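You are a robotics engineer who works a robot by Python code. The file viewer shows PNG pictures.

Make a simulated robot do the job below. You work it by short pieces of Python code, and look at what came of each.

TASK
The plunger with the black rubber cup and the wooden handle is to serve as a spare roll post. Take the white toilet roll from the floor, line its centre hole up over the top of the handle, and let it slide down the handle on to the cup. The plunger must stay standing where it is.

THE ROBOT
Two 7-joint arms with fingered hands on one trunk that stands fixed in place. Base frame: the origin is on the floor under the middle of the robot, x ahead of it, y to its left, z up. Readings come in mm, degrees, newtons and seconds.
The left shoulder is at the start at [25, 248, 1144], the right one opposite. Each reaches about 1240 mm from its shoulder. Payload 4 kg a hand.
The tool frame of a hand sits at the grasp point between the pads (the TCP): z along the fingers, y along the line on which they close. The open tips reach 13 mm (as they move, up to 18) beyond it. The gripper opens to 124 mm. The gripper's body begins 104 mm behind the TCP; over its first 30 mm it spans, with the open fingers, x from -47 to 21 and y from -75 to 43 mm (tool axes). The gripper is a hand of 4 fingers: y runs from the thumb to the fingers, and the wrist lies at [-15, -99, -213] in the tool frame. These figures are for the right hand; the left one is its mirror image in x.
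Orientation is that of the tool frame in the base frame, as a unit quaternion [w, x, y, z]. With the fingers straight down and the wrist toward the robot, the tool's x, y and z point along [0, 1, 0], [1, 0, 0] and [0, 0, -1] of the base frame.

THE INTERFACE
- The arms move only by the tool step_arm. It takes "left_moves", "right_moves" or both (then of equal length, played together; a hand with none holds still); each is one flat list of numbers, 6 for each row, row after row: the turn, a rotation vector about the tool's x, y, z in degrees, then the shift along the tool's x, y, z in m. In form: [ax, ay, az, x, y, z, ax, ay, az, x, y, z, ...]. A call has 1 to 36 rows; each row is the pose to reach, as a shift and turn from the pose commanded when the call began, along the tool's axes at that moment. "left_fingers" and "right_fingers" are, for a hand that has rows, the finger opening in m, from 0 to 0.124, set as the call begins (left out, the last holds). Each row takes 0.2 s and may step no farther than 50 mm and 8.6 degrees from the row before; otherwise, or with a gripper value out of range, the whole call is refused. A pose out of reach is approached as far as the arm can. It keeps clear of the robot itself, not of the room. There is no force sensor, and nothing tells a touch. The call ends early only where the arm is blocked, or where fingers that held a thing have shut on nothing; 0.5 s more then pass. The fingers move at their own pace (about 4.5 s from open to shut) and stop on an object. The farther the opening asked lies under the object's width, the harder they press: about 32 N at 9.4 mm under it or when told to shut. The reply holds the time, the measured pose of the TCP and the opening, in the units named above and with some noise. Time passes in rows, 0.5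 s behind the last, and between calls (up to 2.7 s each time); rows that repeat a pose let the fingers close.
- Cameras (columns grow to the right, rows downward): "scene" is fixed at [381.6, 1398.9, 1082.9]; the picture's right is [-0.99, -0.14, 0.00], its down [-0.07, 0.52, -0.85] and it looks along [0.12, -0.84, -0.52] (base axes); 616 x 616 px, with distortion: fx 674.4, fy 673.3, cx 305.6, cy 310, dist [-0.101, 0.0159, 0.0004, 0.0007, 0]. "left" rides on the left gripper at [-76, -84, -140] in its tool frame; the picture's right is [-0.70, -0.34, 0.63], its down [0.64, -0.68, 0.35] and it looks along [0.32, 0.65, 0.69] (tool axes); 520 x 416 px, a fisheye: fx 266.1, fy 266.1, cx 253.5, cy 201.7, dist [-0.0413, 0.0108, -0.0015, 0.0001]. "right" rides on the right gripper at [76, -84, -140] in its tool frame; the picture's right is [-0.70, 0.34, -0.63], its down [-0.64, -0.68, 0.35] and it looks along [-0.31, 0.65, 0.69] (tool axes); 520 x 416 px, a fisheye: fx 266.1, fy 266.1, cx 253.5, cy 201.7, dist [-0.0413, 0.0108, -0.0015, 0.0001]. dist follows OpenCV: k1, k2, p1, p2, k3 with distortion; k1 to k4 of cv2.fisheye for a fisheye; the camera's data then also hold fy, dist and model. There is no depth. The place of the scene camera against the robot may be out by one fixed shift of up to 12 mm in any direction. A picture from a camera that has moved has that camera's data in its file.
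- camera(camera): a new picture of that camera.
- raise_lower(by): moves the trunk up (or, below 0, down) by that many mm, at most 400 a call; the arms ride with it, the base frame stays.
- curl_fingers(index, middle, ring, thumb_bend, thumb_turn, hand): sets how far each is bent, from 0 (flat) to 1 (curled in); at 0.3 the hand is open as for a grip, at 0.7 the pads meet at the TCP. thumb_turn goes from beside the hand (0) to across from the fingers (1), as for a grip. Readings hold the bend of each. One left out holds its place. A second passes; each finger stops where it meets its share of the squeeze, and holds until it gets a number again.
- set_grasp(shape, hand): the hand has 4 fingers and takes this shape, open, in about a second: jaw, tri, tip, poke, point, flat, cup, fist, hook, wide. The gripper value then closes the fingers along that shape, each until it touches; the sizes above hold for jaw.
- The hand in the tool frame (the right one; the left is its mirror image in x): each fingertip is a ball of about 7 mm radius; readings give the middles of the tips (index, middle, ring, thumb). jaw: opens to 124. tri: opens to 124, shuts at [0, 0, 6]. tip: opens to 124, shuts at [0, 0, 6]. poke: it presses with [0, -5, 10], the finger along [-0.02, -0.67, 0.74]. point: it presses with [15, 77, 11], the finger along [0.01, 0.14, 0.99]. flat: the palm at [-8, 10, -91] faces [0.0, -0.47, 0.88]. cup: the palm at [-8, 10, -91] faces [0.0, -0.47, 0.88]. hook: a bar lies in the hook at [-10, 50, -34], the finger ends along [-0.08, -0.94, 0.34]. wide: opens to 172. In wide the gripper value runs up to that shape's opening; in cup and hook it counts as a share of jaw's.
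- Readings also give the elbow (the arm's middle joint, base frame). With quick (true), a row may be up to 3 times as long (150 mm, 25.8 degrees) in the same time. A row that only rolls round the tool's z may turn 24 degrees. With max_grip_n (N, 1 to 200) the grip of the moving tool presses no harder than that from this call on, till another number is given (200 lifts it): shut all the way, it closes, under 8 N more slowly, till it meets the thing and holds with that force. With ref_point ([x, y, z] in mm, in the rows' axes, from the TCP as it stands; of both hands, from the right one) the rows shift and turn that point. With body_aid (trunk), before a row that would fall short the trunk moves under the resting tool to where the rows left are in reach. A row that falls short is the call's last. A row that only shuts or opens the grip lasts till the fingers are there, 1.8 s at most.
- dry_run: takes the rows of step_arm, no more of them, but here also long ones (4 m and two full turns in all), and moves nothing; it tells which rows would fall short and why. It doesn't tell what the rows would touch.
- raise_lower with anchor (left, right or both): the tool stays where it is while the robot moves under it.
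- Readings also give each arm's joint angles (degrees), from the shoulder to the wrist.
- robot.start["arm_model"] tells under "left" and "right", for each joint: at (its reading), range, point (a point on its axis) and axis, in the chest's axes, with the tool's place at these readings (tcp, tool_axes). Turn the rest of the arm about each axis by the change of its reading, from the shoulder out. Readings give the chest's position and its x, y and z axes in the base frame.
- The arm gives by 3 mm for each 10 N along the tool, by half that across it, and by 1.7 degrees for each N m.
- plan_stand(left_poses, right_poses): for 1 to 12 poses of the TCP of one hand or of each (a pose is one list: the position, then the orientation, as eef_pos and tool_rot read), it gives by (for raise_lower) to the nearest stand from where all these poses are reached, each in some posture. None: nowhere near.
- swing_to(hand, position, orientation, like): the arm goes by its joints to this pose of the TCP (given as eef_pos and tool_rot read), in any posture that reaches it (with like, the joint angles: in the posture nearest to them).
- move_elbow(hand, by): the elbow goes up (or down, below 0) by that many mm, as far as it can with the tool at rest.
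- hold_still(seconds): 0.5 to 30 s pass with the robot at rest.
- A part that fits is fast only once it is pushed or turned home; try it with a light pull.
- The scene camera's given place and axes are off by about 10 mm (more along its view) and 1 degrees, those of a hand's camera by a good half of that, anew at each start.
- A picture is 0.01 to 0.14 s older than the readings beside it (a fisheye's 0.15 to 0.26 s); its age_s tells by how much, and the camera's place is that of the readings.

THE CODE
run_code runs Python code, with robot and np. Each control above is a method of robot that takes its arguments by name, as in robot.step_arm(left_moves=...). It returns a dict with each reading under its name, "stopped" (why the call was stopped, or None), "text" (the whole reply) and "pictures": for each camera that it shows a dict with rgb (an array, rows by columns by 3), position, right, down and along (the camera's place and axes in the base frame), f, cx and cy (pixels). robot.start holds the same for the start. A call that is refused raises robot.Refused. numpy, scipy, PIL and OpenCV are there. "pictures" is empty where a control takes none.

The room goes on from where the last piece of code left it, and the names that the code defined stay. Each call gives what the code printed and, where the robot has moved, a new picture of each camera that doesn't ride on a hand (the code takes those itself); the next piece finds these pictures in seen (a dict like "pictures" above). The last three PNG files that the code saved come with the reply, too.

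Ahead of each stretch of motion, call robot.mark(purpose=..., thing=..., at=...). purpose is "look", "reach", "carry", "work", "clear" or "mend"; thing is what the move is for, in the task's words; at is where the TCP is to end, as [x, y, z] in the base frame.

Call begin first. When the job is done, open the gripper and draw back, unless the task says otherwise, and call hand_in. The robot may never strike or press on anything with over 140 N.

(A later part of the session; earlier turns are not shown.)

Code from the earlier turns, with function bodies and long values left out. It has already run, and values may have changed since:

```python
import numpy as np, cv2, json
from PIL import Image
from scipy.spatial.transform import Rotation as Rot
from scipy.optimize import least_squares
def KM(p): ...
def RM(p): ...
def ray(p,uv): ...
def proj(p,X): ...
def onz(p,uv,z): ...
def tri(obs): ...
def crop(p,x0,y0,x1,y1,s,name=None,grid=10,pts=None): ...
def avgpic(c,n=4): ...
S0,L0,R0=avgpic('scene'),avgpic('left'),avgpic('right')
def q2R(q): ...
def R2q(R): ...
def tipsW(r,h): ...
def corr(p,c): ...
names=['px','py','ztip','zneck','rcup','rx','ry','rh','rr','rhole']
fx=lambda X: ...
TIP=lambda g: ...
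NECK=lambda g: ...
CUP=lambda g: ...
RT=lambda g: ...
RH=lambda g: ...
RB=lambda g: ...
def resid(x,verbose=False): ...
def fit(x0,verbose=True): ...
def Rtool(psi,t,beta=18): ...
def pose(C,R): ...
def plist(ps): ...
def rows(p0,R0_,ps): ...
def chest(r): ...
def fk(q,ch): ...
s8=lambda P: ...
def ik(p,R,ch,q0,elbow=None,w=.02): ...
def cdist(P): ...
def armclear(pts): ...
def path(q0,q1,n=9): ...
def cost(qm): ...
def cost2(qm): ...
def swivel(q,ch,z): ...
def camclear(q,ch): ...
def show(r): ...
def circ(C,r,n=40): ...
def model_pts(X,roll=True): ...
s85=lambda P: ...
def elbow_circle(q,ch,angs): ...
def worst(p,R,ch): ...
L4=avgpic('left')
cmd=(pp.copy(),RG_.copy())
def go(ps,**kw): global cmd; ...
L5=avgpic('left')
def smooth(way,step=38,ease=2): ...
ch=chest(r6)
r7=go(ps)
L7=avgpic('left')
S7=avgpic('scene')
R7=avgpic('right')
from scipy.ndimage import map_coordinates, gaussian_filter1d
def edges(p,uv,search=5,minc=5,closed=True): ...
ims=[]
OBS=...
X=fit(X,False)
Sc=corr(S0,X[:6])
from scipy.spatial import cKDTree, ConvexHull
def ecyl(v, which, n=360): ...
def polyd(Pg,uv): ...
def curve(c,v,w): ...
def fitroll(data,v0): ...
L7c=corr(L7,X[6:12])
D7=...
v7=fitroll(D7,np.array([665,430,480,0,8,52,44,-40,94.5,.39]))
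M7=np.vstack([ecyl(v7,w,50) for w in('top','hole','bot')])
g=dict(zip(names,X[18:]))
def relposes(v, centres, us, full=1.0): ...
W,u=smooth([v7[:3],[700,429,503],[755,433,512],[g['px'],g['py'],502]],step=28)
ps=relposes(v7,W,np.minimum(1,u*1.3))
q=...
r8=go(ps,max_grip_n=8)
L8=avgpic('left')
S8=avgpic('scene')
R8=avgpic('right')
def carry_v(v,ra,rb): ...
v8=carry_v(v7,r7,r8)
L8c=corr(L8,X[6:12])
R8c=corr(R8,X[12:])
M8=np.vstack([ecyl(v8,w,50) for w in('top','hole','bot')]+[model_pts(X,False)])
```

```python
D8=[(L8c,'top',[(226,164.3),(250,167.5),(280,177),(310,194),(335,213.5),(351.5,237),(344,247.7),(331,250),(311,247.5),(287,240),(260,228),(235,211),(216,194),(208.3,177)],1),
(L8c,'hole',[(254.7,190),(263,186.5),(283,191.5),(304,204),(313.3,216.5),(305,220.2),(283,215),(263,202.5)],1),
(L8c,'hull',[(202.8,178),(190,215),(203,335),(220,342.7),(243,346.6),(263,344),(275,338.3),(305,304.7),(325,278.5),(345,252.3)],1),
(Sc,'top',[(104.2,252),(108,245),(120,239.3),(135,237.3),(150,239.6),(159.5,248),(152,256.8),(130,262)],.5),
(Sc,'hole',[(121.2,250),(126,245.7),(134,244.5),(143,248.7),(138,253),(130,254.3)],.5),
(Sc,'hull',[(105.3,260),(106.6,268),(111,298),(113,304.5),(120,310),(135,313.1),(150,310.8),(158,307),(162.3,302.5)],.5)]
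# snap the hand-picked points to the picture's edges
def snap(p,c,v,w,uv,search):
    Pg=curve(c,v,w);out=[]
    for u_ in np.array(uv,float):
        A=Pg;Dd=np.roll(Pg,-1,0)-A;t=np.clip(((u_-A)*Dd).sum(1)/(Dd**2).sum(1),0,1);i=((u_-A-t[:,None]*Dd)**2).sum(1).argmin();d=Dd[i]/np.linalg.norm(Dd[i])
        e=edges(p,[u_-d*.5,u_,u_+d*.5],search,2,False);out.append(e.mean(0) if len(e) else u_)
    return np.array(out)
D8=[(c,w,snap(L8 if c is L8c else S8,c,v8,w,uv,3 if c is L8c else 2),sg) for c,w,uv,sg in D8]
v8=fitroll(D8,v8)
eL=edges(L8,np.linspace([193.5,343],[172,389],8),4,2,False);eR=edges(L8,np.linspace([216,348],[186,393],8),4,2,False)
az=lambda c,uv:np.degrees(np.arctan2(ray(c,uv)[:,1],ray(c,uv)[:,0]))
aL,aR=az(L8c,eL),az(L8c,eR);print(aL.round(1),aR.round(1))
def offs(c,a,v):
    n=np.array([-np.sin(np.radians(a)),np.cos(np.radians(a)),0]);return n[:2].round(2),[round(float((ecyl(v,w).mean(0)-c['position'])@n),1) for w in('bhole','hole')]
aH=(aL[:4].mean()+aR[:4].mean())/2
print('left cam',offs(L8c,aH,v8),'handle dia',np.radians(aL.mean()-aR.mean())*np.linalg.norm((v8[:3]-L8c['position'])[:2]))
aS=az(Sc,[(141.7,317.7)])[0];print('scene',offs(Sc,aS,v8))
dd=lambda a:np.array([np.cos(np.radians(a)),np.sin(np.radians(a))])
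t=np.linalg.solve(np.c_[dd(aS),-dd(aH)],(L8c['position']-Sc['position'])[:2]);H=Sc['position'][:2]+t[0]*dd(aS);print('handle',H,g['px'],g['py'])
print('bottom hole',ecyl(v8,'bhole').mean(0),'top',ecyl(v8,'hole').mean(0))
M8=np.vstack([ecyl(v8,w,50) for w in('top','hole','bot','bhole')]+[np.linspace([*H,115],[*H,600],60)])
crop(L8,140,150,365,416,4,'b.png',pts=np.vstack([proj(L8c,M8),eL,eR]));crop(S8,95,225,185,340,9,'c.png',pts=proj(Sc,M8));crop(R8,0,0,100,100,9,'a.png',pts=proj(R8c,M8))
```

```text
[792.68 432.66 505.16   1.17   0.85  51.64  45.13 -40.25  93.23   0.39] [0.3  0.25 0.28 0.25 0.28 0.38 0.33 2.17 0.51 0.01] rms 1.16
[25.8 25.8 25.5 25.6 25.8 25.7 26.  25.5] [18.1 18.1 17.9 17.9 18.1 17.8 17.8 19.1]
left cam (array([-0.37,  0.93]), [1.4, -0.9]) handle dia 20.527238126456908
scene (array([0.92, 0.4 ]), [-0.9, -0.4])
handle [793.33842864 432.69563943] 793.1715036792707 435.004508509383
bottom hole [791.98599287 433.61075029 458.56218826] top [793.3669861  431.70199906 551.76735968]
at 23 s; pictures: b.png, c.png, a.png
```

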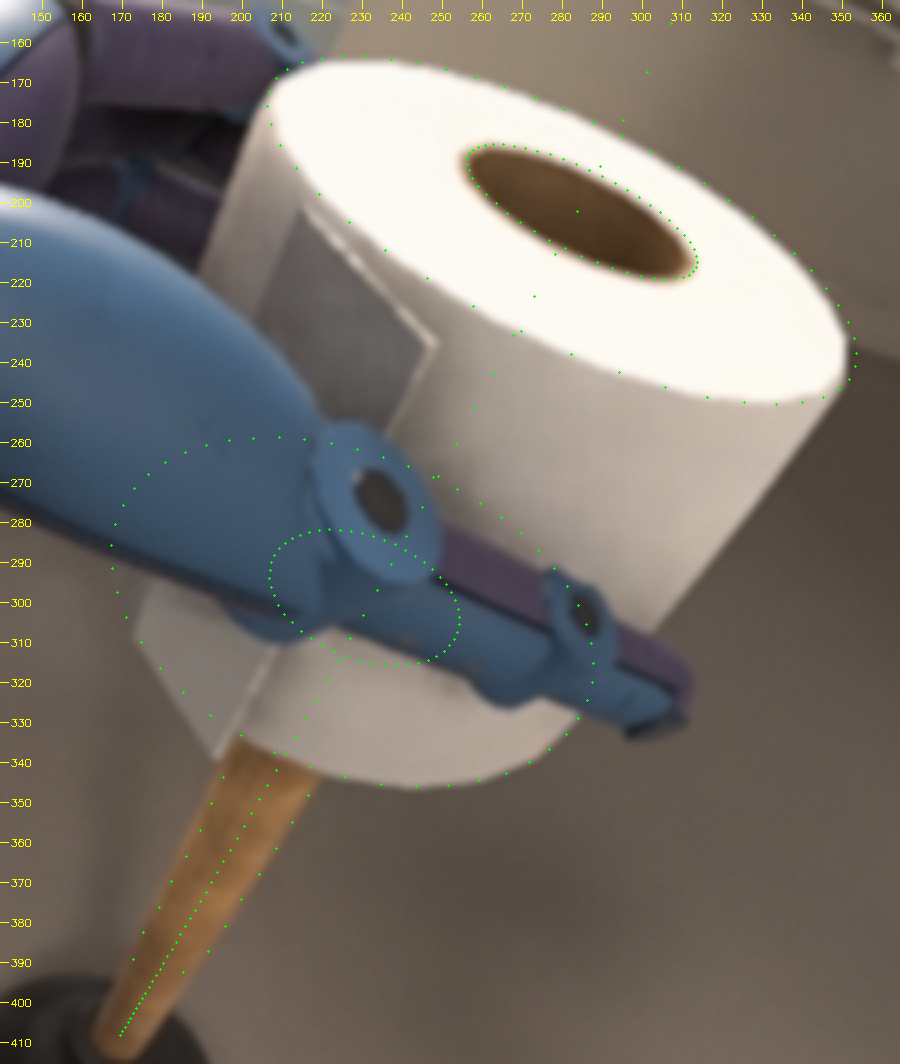

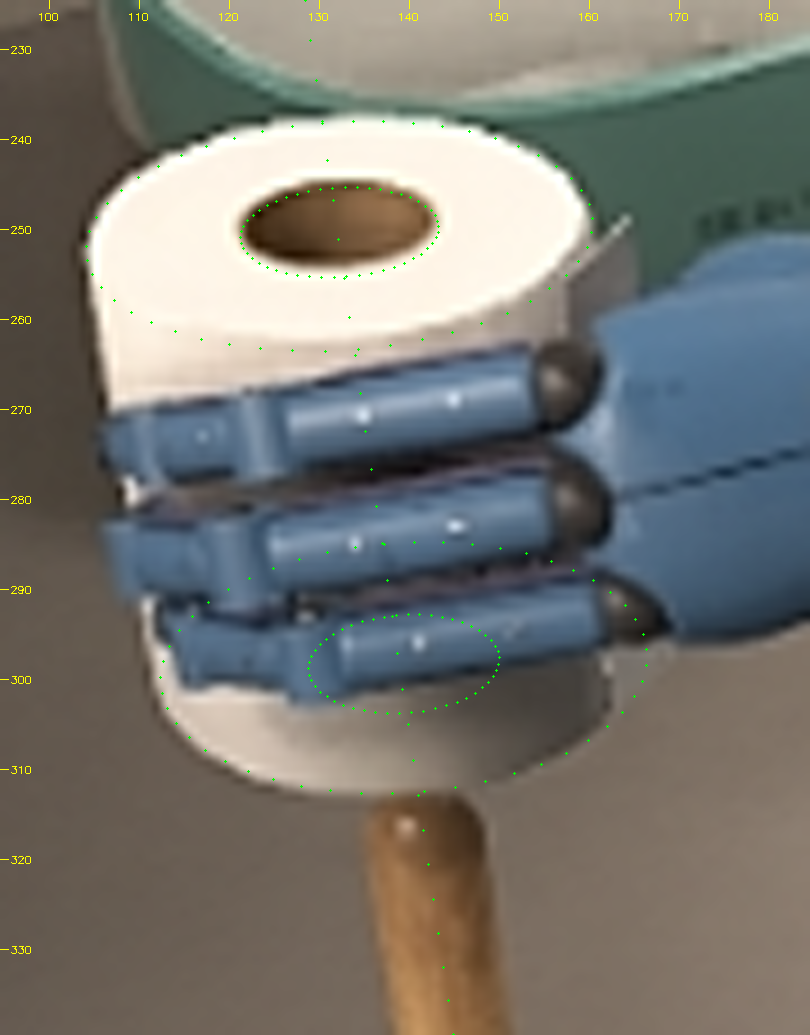

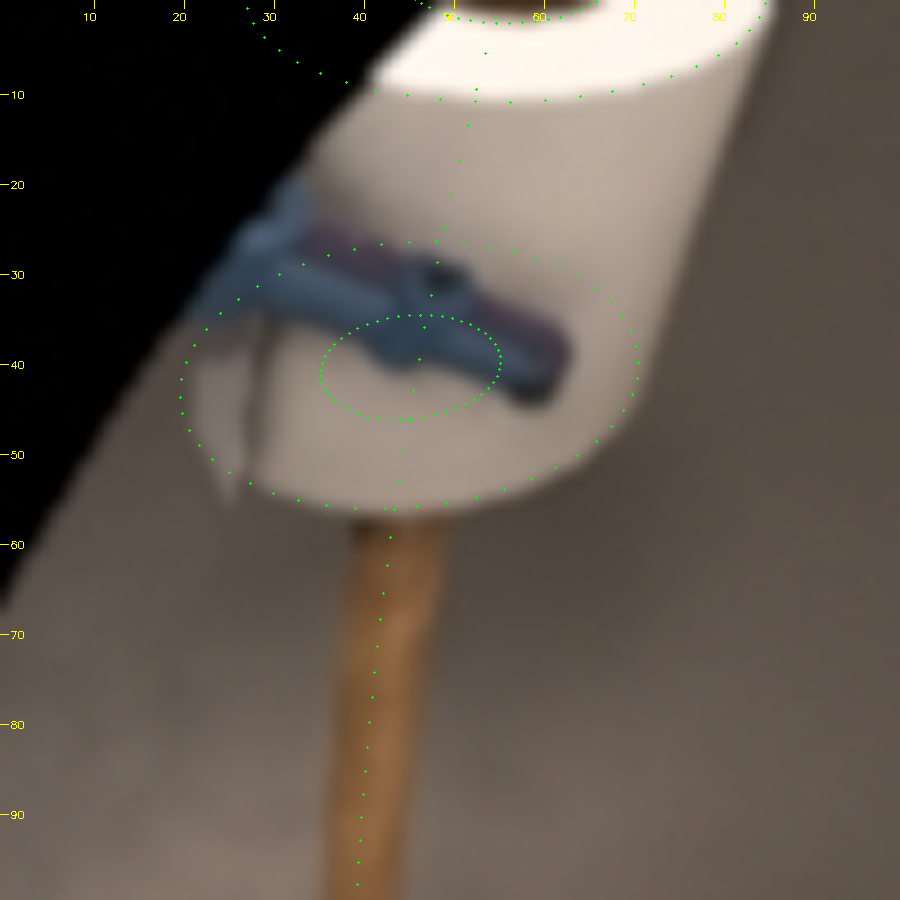

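```python
vv=v8.copy();vv[3],vv[4]=1.0,0.2
zs=[497,485,472,458,442,424,404,385,371,363]
ps=relposes(vv,[[v8[0],v8[1],z] for z in zs],np.minimum(1,(np.arange(10)+1)/2))
robot.mark(purpose="carry",thing="white toilet roll",at=[float(v) for v in ps[-1][0].round()])
r9=go(ps)
L9=avgpic('left');S9=avgpic('scene');R9=avgpic('right')
v9=carry_v(v8,r8,r9);print(v9.round(1))
L9c=corr(L9,X[6:12]);R9c=corr(R9,X[12:])
M9=np.vstack([ecyl(v9,w,30) for w in('top','hole')]+[model_pts(X,False)])
crop(L9,140,80,385,416,3,'b.png',pts=proj(L9c,M9));crop(S9,105,295,225,520,5,'c.png',pts=proj(Sc,M9));crop(R9,0,20,100,190,6,'a.png',pts=proj(R9c,M9))
```

```text
None t 25.4 pos [795.8, 429.1, 366.8] rot [0.59, 0.217, 0.775, -0.061] w 86.7 
q [42.9, 45.0, -83.3, 70.6, 125.8, 56.5, 28.8] elbow [265.1, 590.7, 745.1] clear 269 chest [5.0, 2.4, 1070.3] [0.9884, -0.0004, -0.1522]
aim [796.1 428.4 367.1] rot err [ 0.24 -0.13 -0.02]
[792.  433.8 362.    0.3   0.3  51.6  45.1 -40.3  93.2   0.4]
at 25 s; pictures: scene, b.png, c.png, a.png
```

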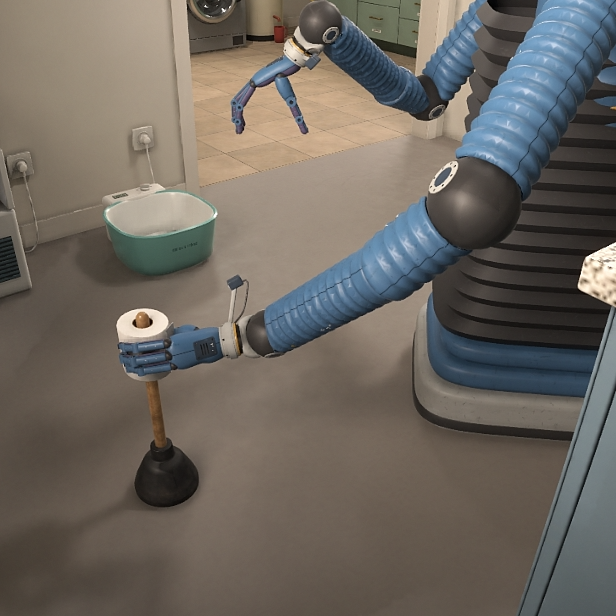

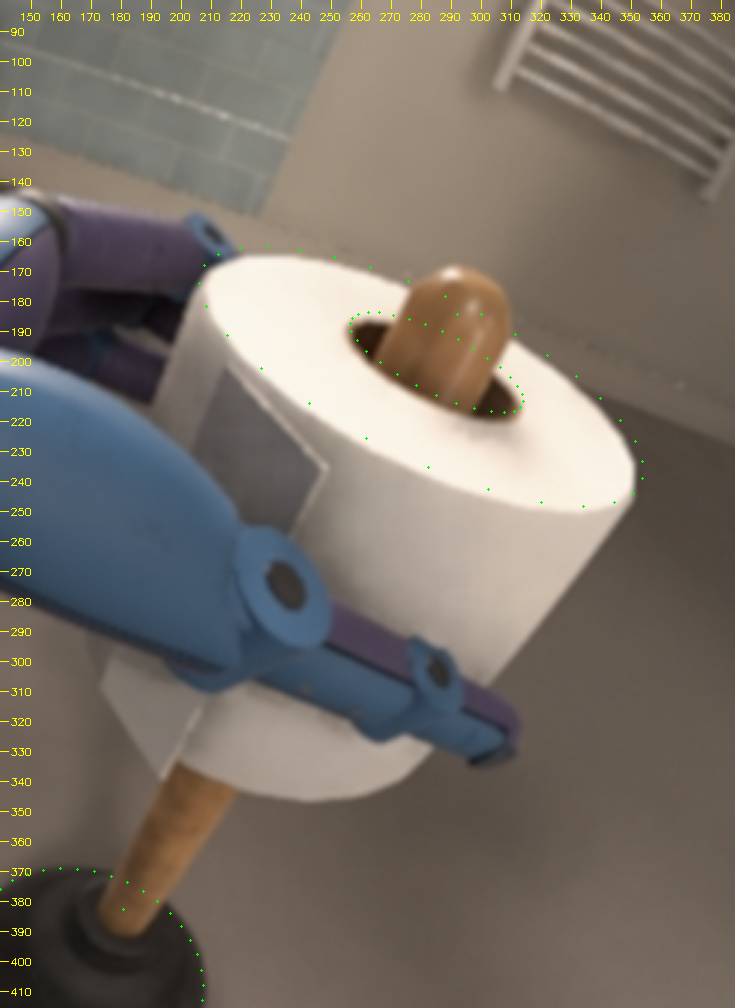

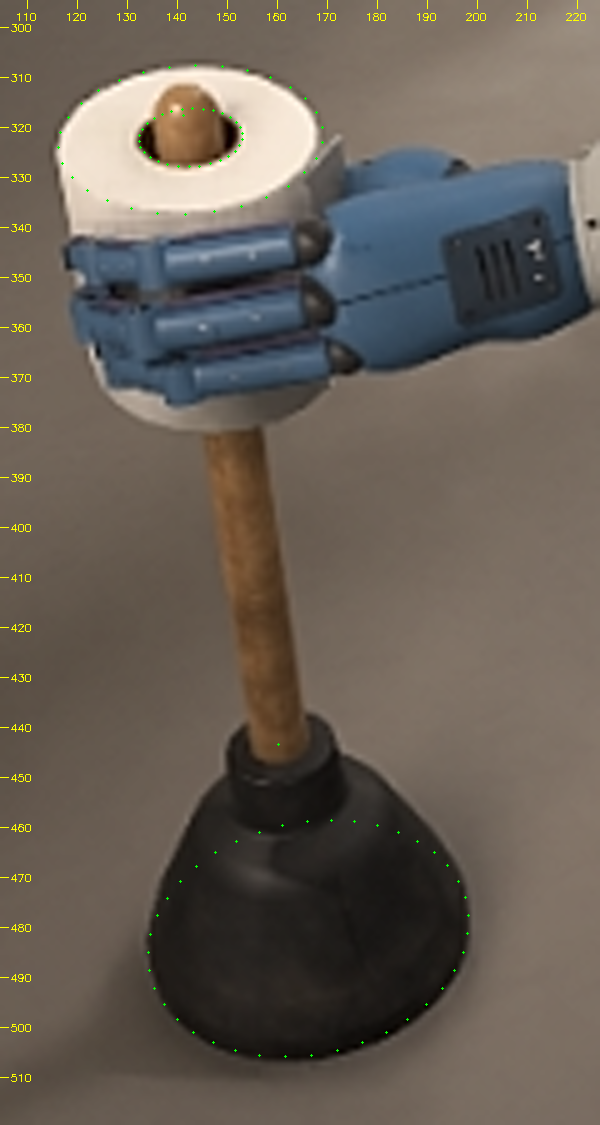

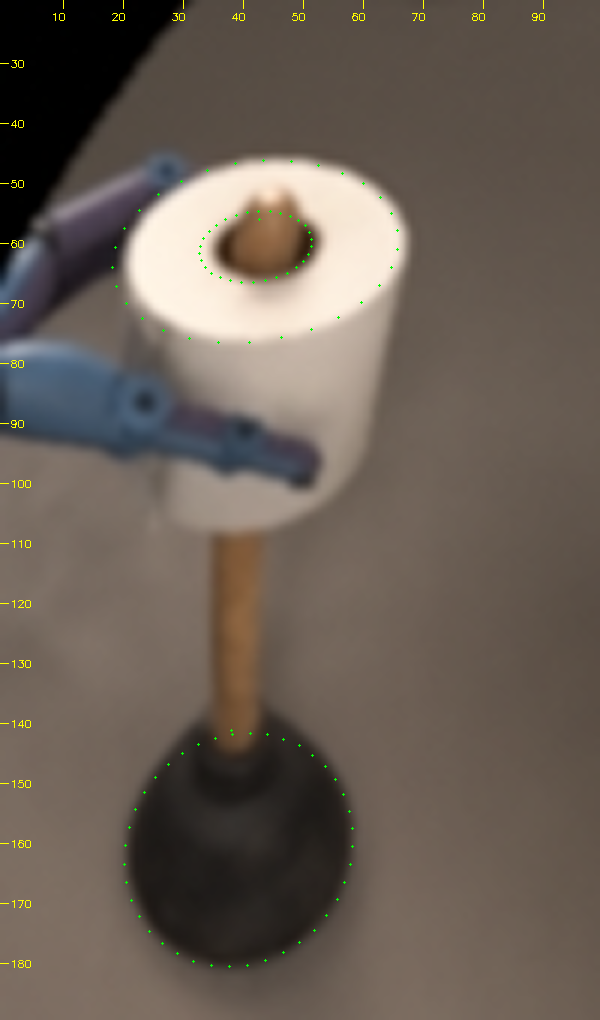

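```python
W,u=smooth([cmd[0],cmd[0]+[0,0,-176]],step=24)
ps=[(w,cmd[1]) for w in W]
q=np.array(r9['left_joint angles'])
for p,R in ps: q,e=ik(p,R,ch,q)
print(q.round(),e);t=robot.dry_run(left_moves=rows(*cmd,ps))['text'].split('\n')[0];print(t)
assert 'every row' in t and q[3]>25
robot.mark(purpose="carry",thing="white toilet roll",at=[float(v) for v in ps[-1][0].round()])
r10=go(ps)
L10=avgpic('left');S10=avgpic('scene')
v10=carry_v(v8,r8,r10);print(v10.round(1))
crop(L10,0,0,520,416,2,'b.png',grid=50);crop(S10,105,295,265,520,5,'c.png',pts=proj(Sc,model_pts(X,False)))
```

```text
[ 40.  14. -93.   8. 108.  50.  69.] 2.986923676914385
every row is in reach
Traceback (most recent call last):
  File "code30", line 7, in <module>
    assert 'every row' in t and q[3]>25
           ^^^^^^^^^^^^^^^^^^^^^^^^^^^^
AssertionError
at 25 s; pictures: scene
```

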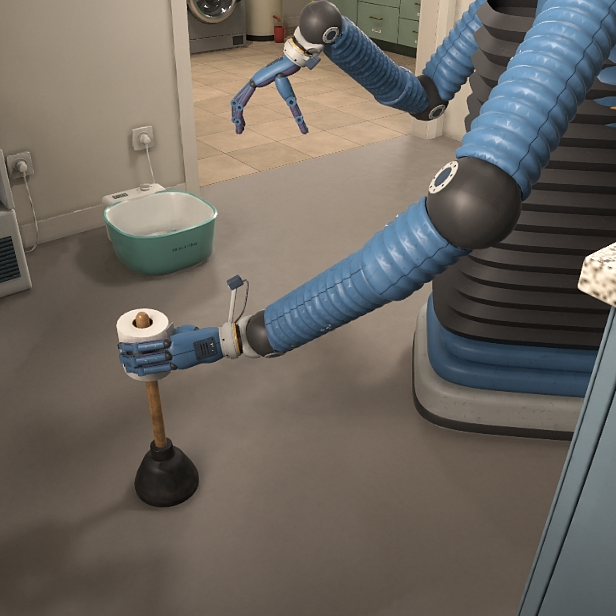

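```python
W,u=smooth([cmd[0],cmd[0]+[0,0,-146]],step=24)
ps=[(w,cmd[1]) for w in W]
q=np.array(r9['left_joint angles'])
for p,R in ps: q,e=ik(p,R,ch,q)
print(q.round(),e);assert q[3]>25
robot.mark(purpose="carry",thing="white toilet roll",at=[float(v) for v in ps[-1][0].round()])
r10=go(ps)
L10=avgpic('left');S10=avgpic('scene')
v10=carry_v(v8,r8,r10);print(v10.round(1))
crop(L10,0,0,520,416,2,'b.png',grid=50);crop(S10,105,295,265,520,5,'c.png',pts=proj(Sc,model_pts(X,False)))
```

```text
[ 41.  25. -88.  32. 113.  53.  53.] 0.0014379269354972577
None t 27.6 pos [798.2, 427.3, 221.4] rot [0.59, 0.217, 0.775, -0.063] w 86.7 
q [40.3, 26.5, -86.1, 34.5, 112.1, 52.7, 51.7] elbow [295.5, 446.9, 658.2] clear 377 chest [5.5, 1.0, 1071.5] [0.9884, -0.0001, -0.1519]
aim [796.1 428.4 221.1] rot err [ 0.06 -0.09 -0.15]
[794.4 432.  216.6   0.2   0.4  51.6  45.1 -40.3  93.2   0.4]
at 28 s; pictures: scene, b.png, c.png
```

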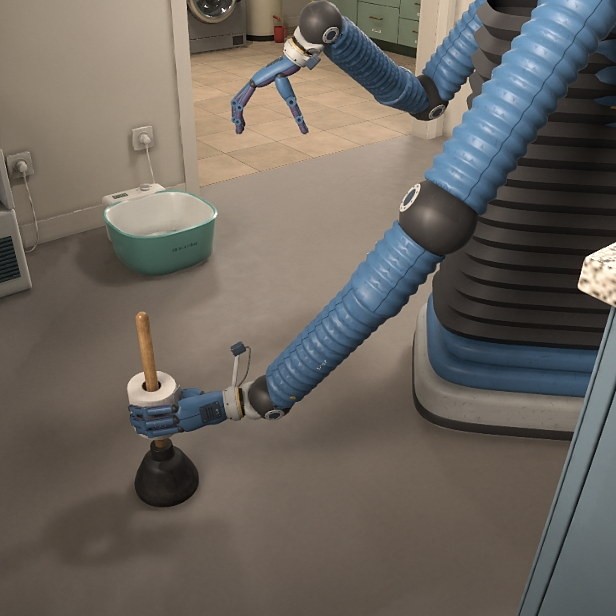

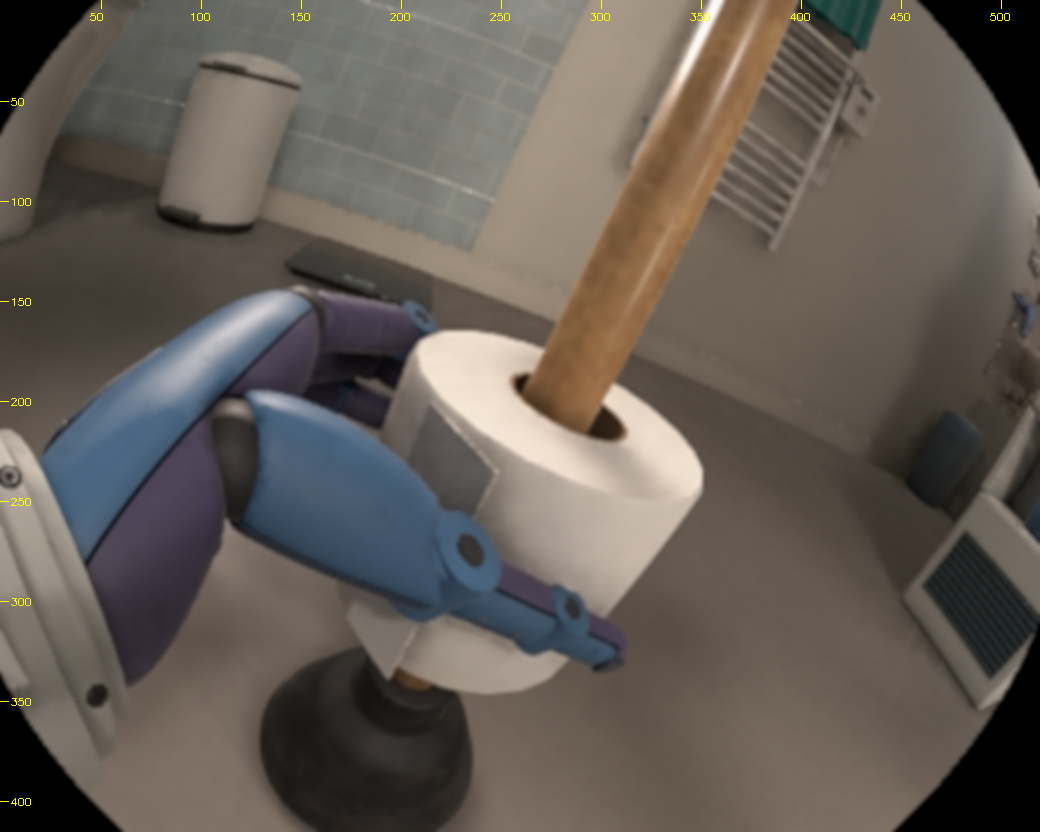

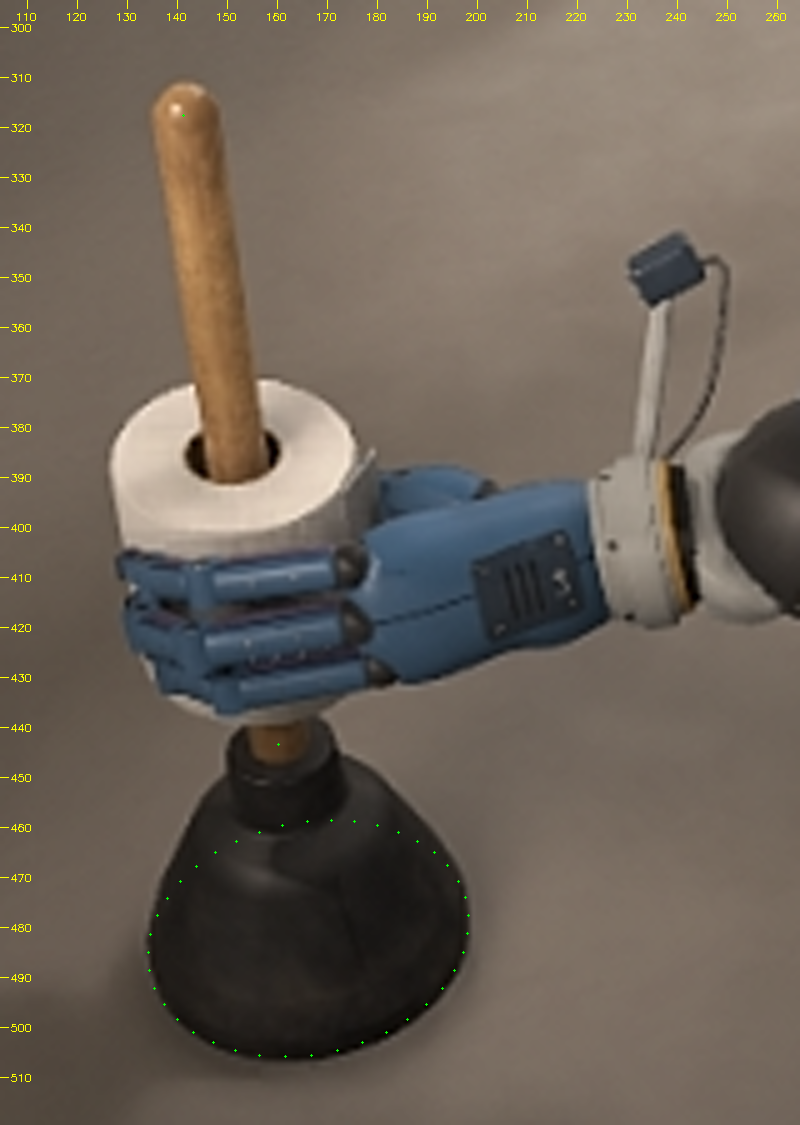

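```python
robot.mark(purpose="clear",thing="white toilet roll",at=[float(v) for v in cmd[0].round()])
r11=go([cmd],left_fingers=0.15);print(r11['left_fingertips'])
L11=avgpic('left');S11=avgpic('scene')
crop(L11,0,0,520,416,2,'b.png',grid=50);crop(S11,105,295,265,520,5,'c.png',pts=proj(Sc,model_pts(X,False)))
```

```text
None t 29.6 pos [798.6, 427.0, 221.2] rot [0.59, 0.217, 0.775, -0.063] w 150.1 
q [40.3, 26.5, -86.1, 34.4, 112.2, 52.7, 51.6] elbow [294.8, 446.4, 657.2] clear 377 chest [5.4, 1.0, 1071.5] [0.9884, -0.0003, -0.1518]
aim [796.1 428.4 221.1] rot err [ 0.06 -0.09 -0.15]
[[-7.4, 81.4, -2.9], [8.5, 81.6, -3.0], [25.0, 83.7, -7.1], [-0.1, -83.6, -6.2]]
at 30 s; pictures: scene, b.png, c.png
```

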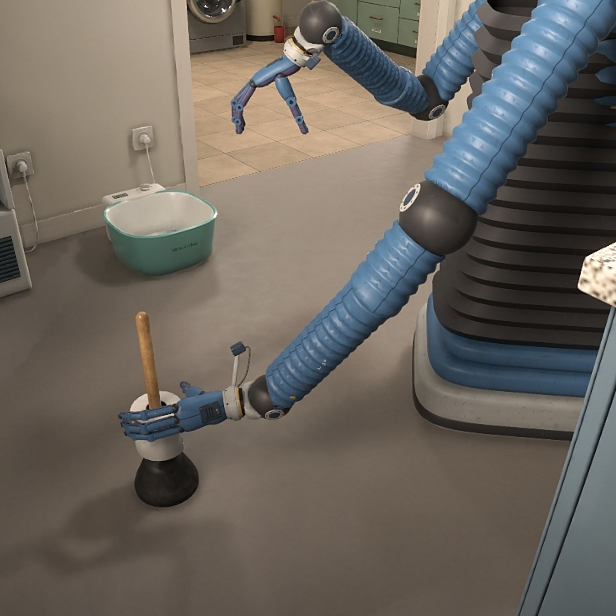

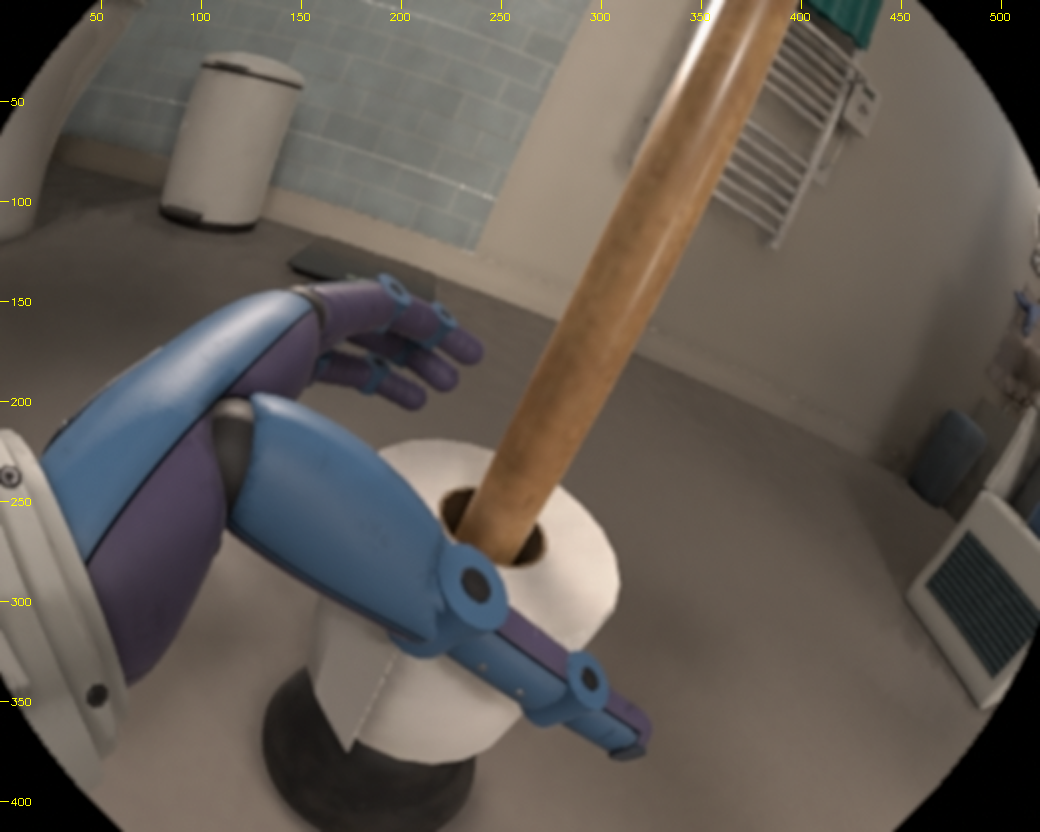

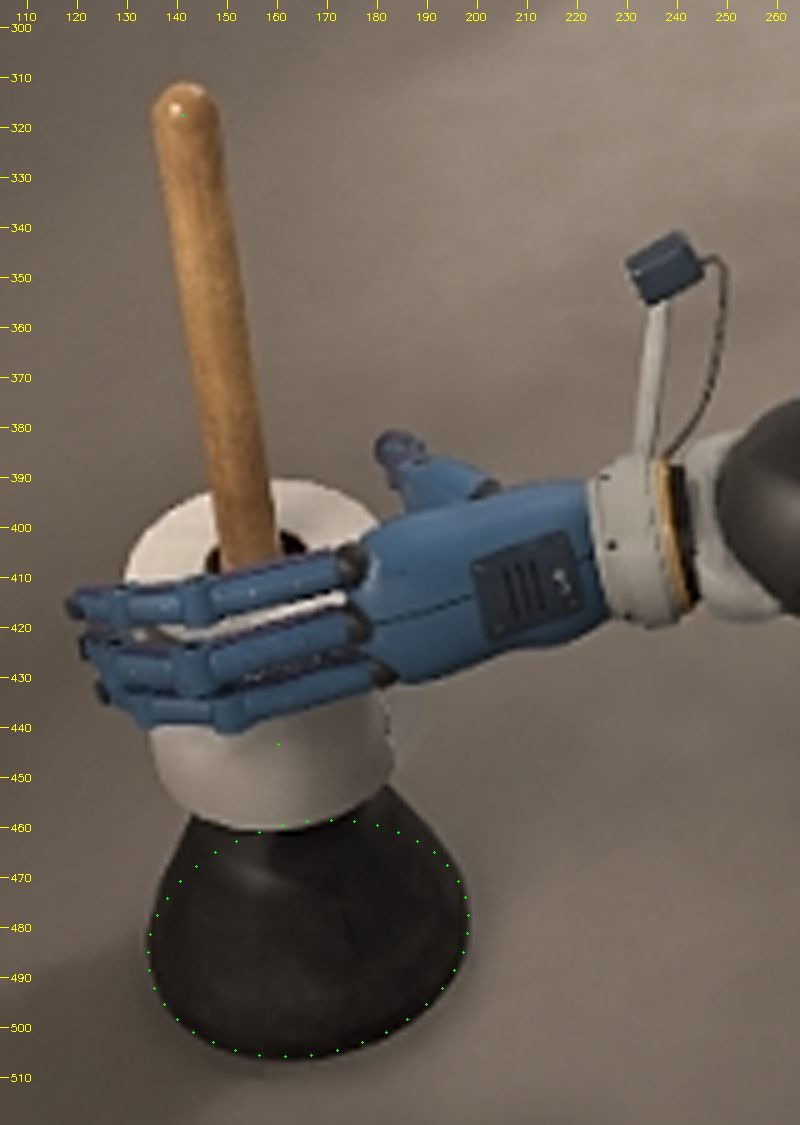

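```python
W,u=smooth([cmd[0],cmd[0]-170*cmd[1][:,2]],step=36)
ps=[(w,cmd[1]) for w in W]
q=np.array(r11['left_joint angles']);cl=[]
for p,R in ps: q,e=ik(p,R,ch,q);cl.append(round(armclear(fk(q,ch)[2])))
print(q.round(),cl);assert min(cl)>150
robot.mark(purpose="clear",thing="white toilet roll",at=[float(v) for v in ps[-1][0].round()])
r12=go(ps)
L12=avgpic('left');S12=avgpic('scene')
Mf=np.vstack([model_pts(X,False),circ([g['px'],g['py'],g['zneck']],50.5),circ([g['px'],g['py'],g['zneck']+94],50.5)])
crop(L12,0,0,520,416,2,'b.png',grid=50);crop(S12,105,295,265,520,5,'c.png',pts=proj(Sc,Mf))
```

```text
[ 32.  47. -85.  66. 116.  63.  43.] [371, 349, 308, 272, 240, 221, 211]
None t 31.5 pos [645.7, 489.5, 272.2] rot [0.59, 0.217, 0.776, -0.063] w 150.1 
q [32.8, 47.4, -86.9, 67.1, 116.7, 63.8, 42.6] elbow [197.2, 606.8, 724.5] clear 210 chest [4.4, 2.2, 1071.0] [0.9886, -0.0003, -0.1509]
aim [645.1 488.2 271.5] rot err [ 0.07 -0.02 -0.13]
at 32 s; pictures: scene, b.png, c.png
```

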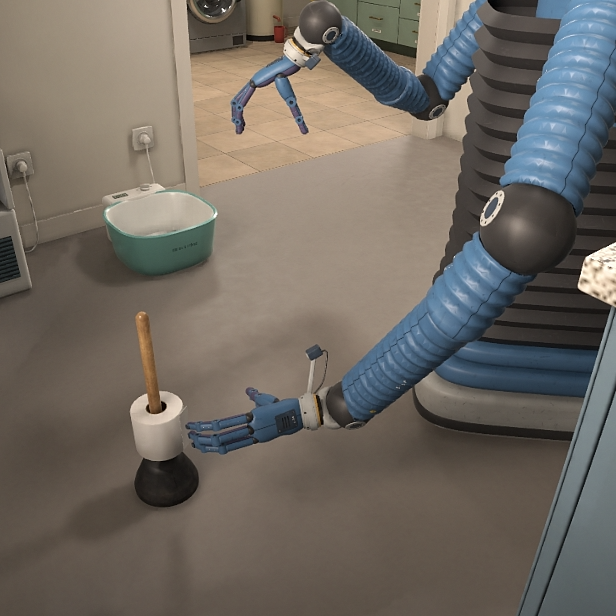

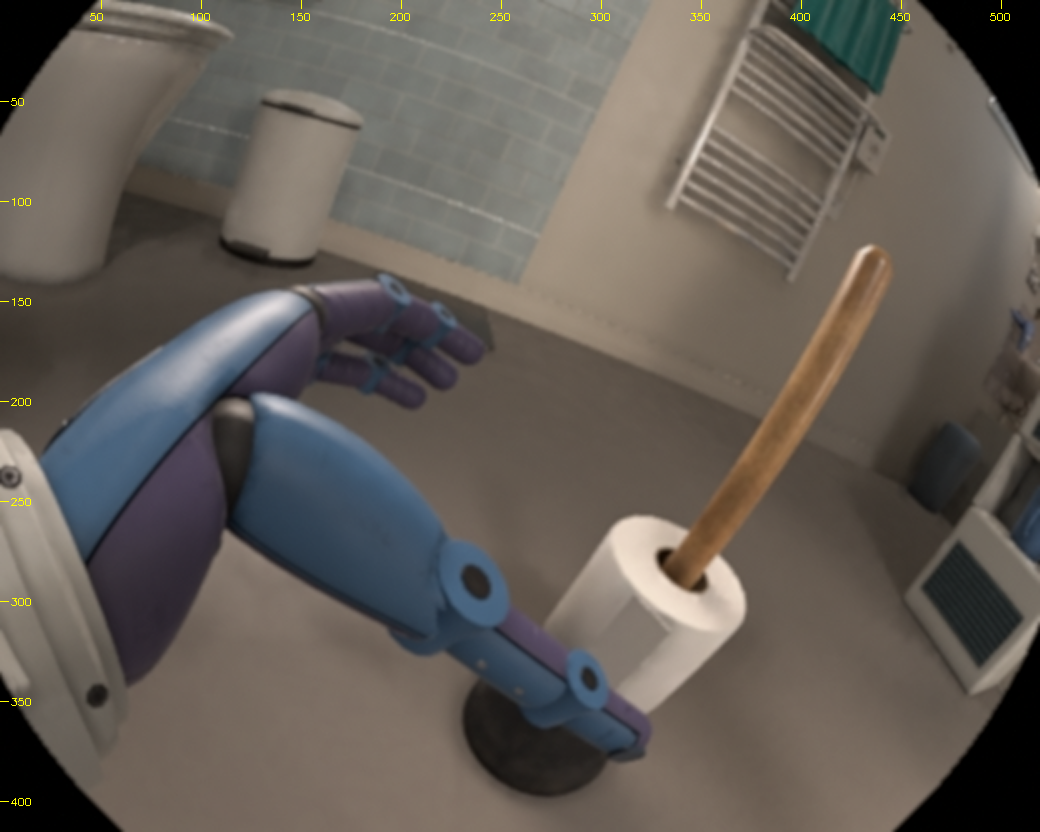

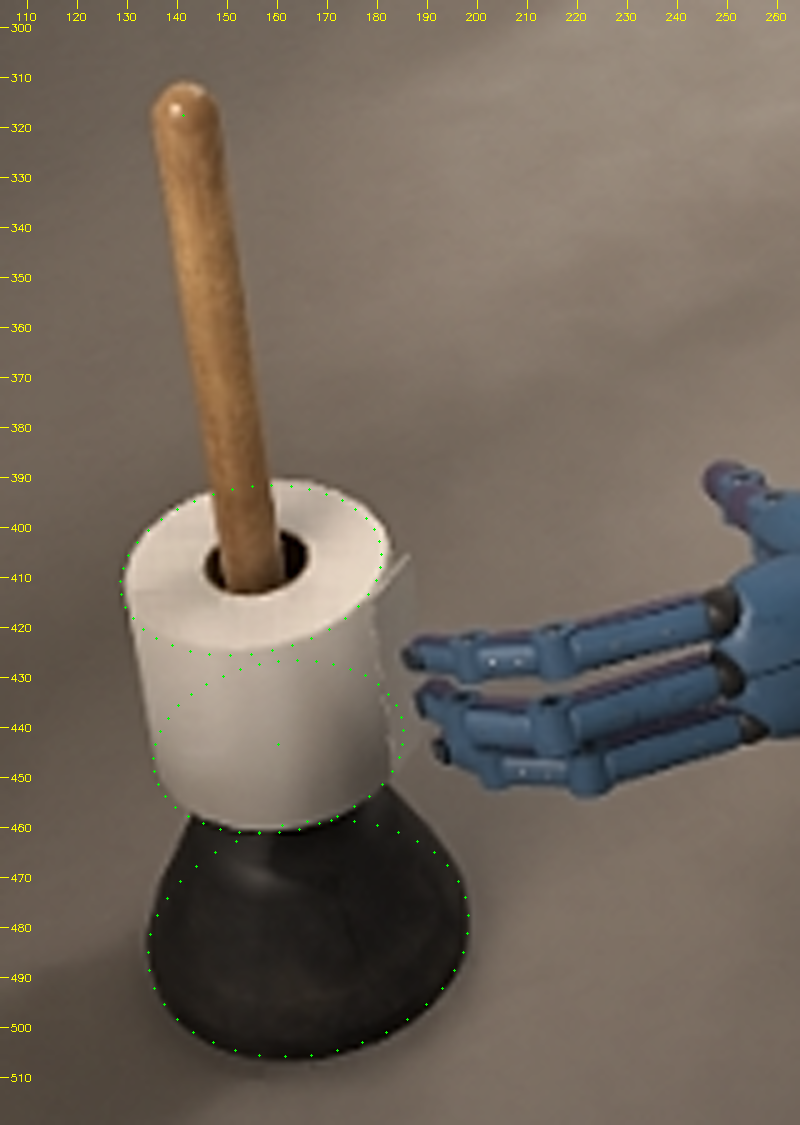

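Request:
hand_in()

```text
Handed in.
```

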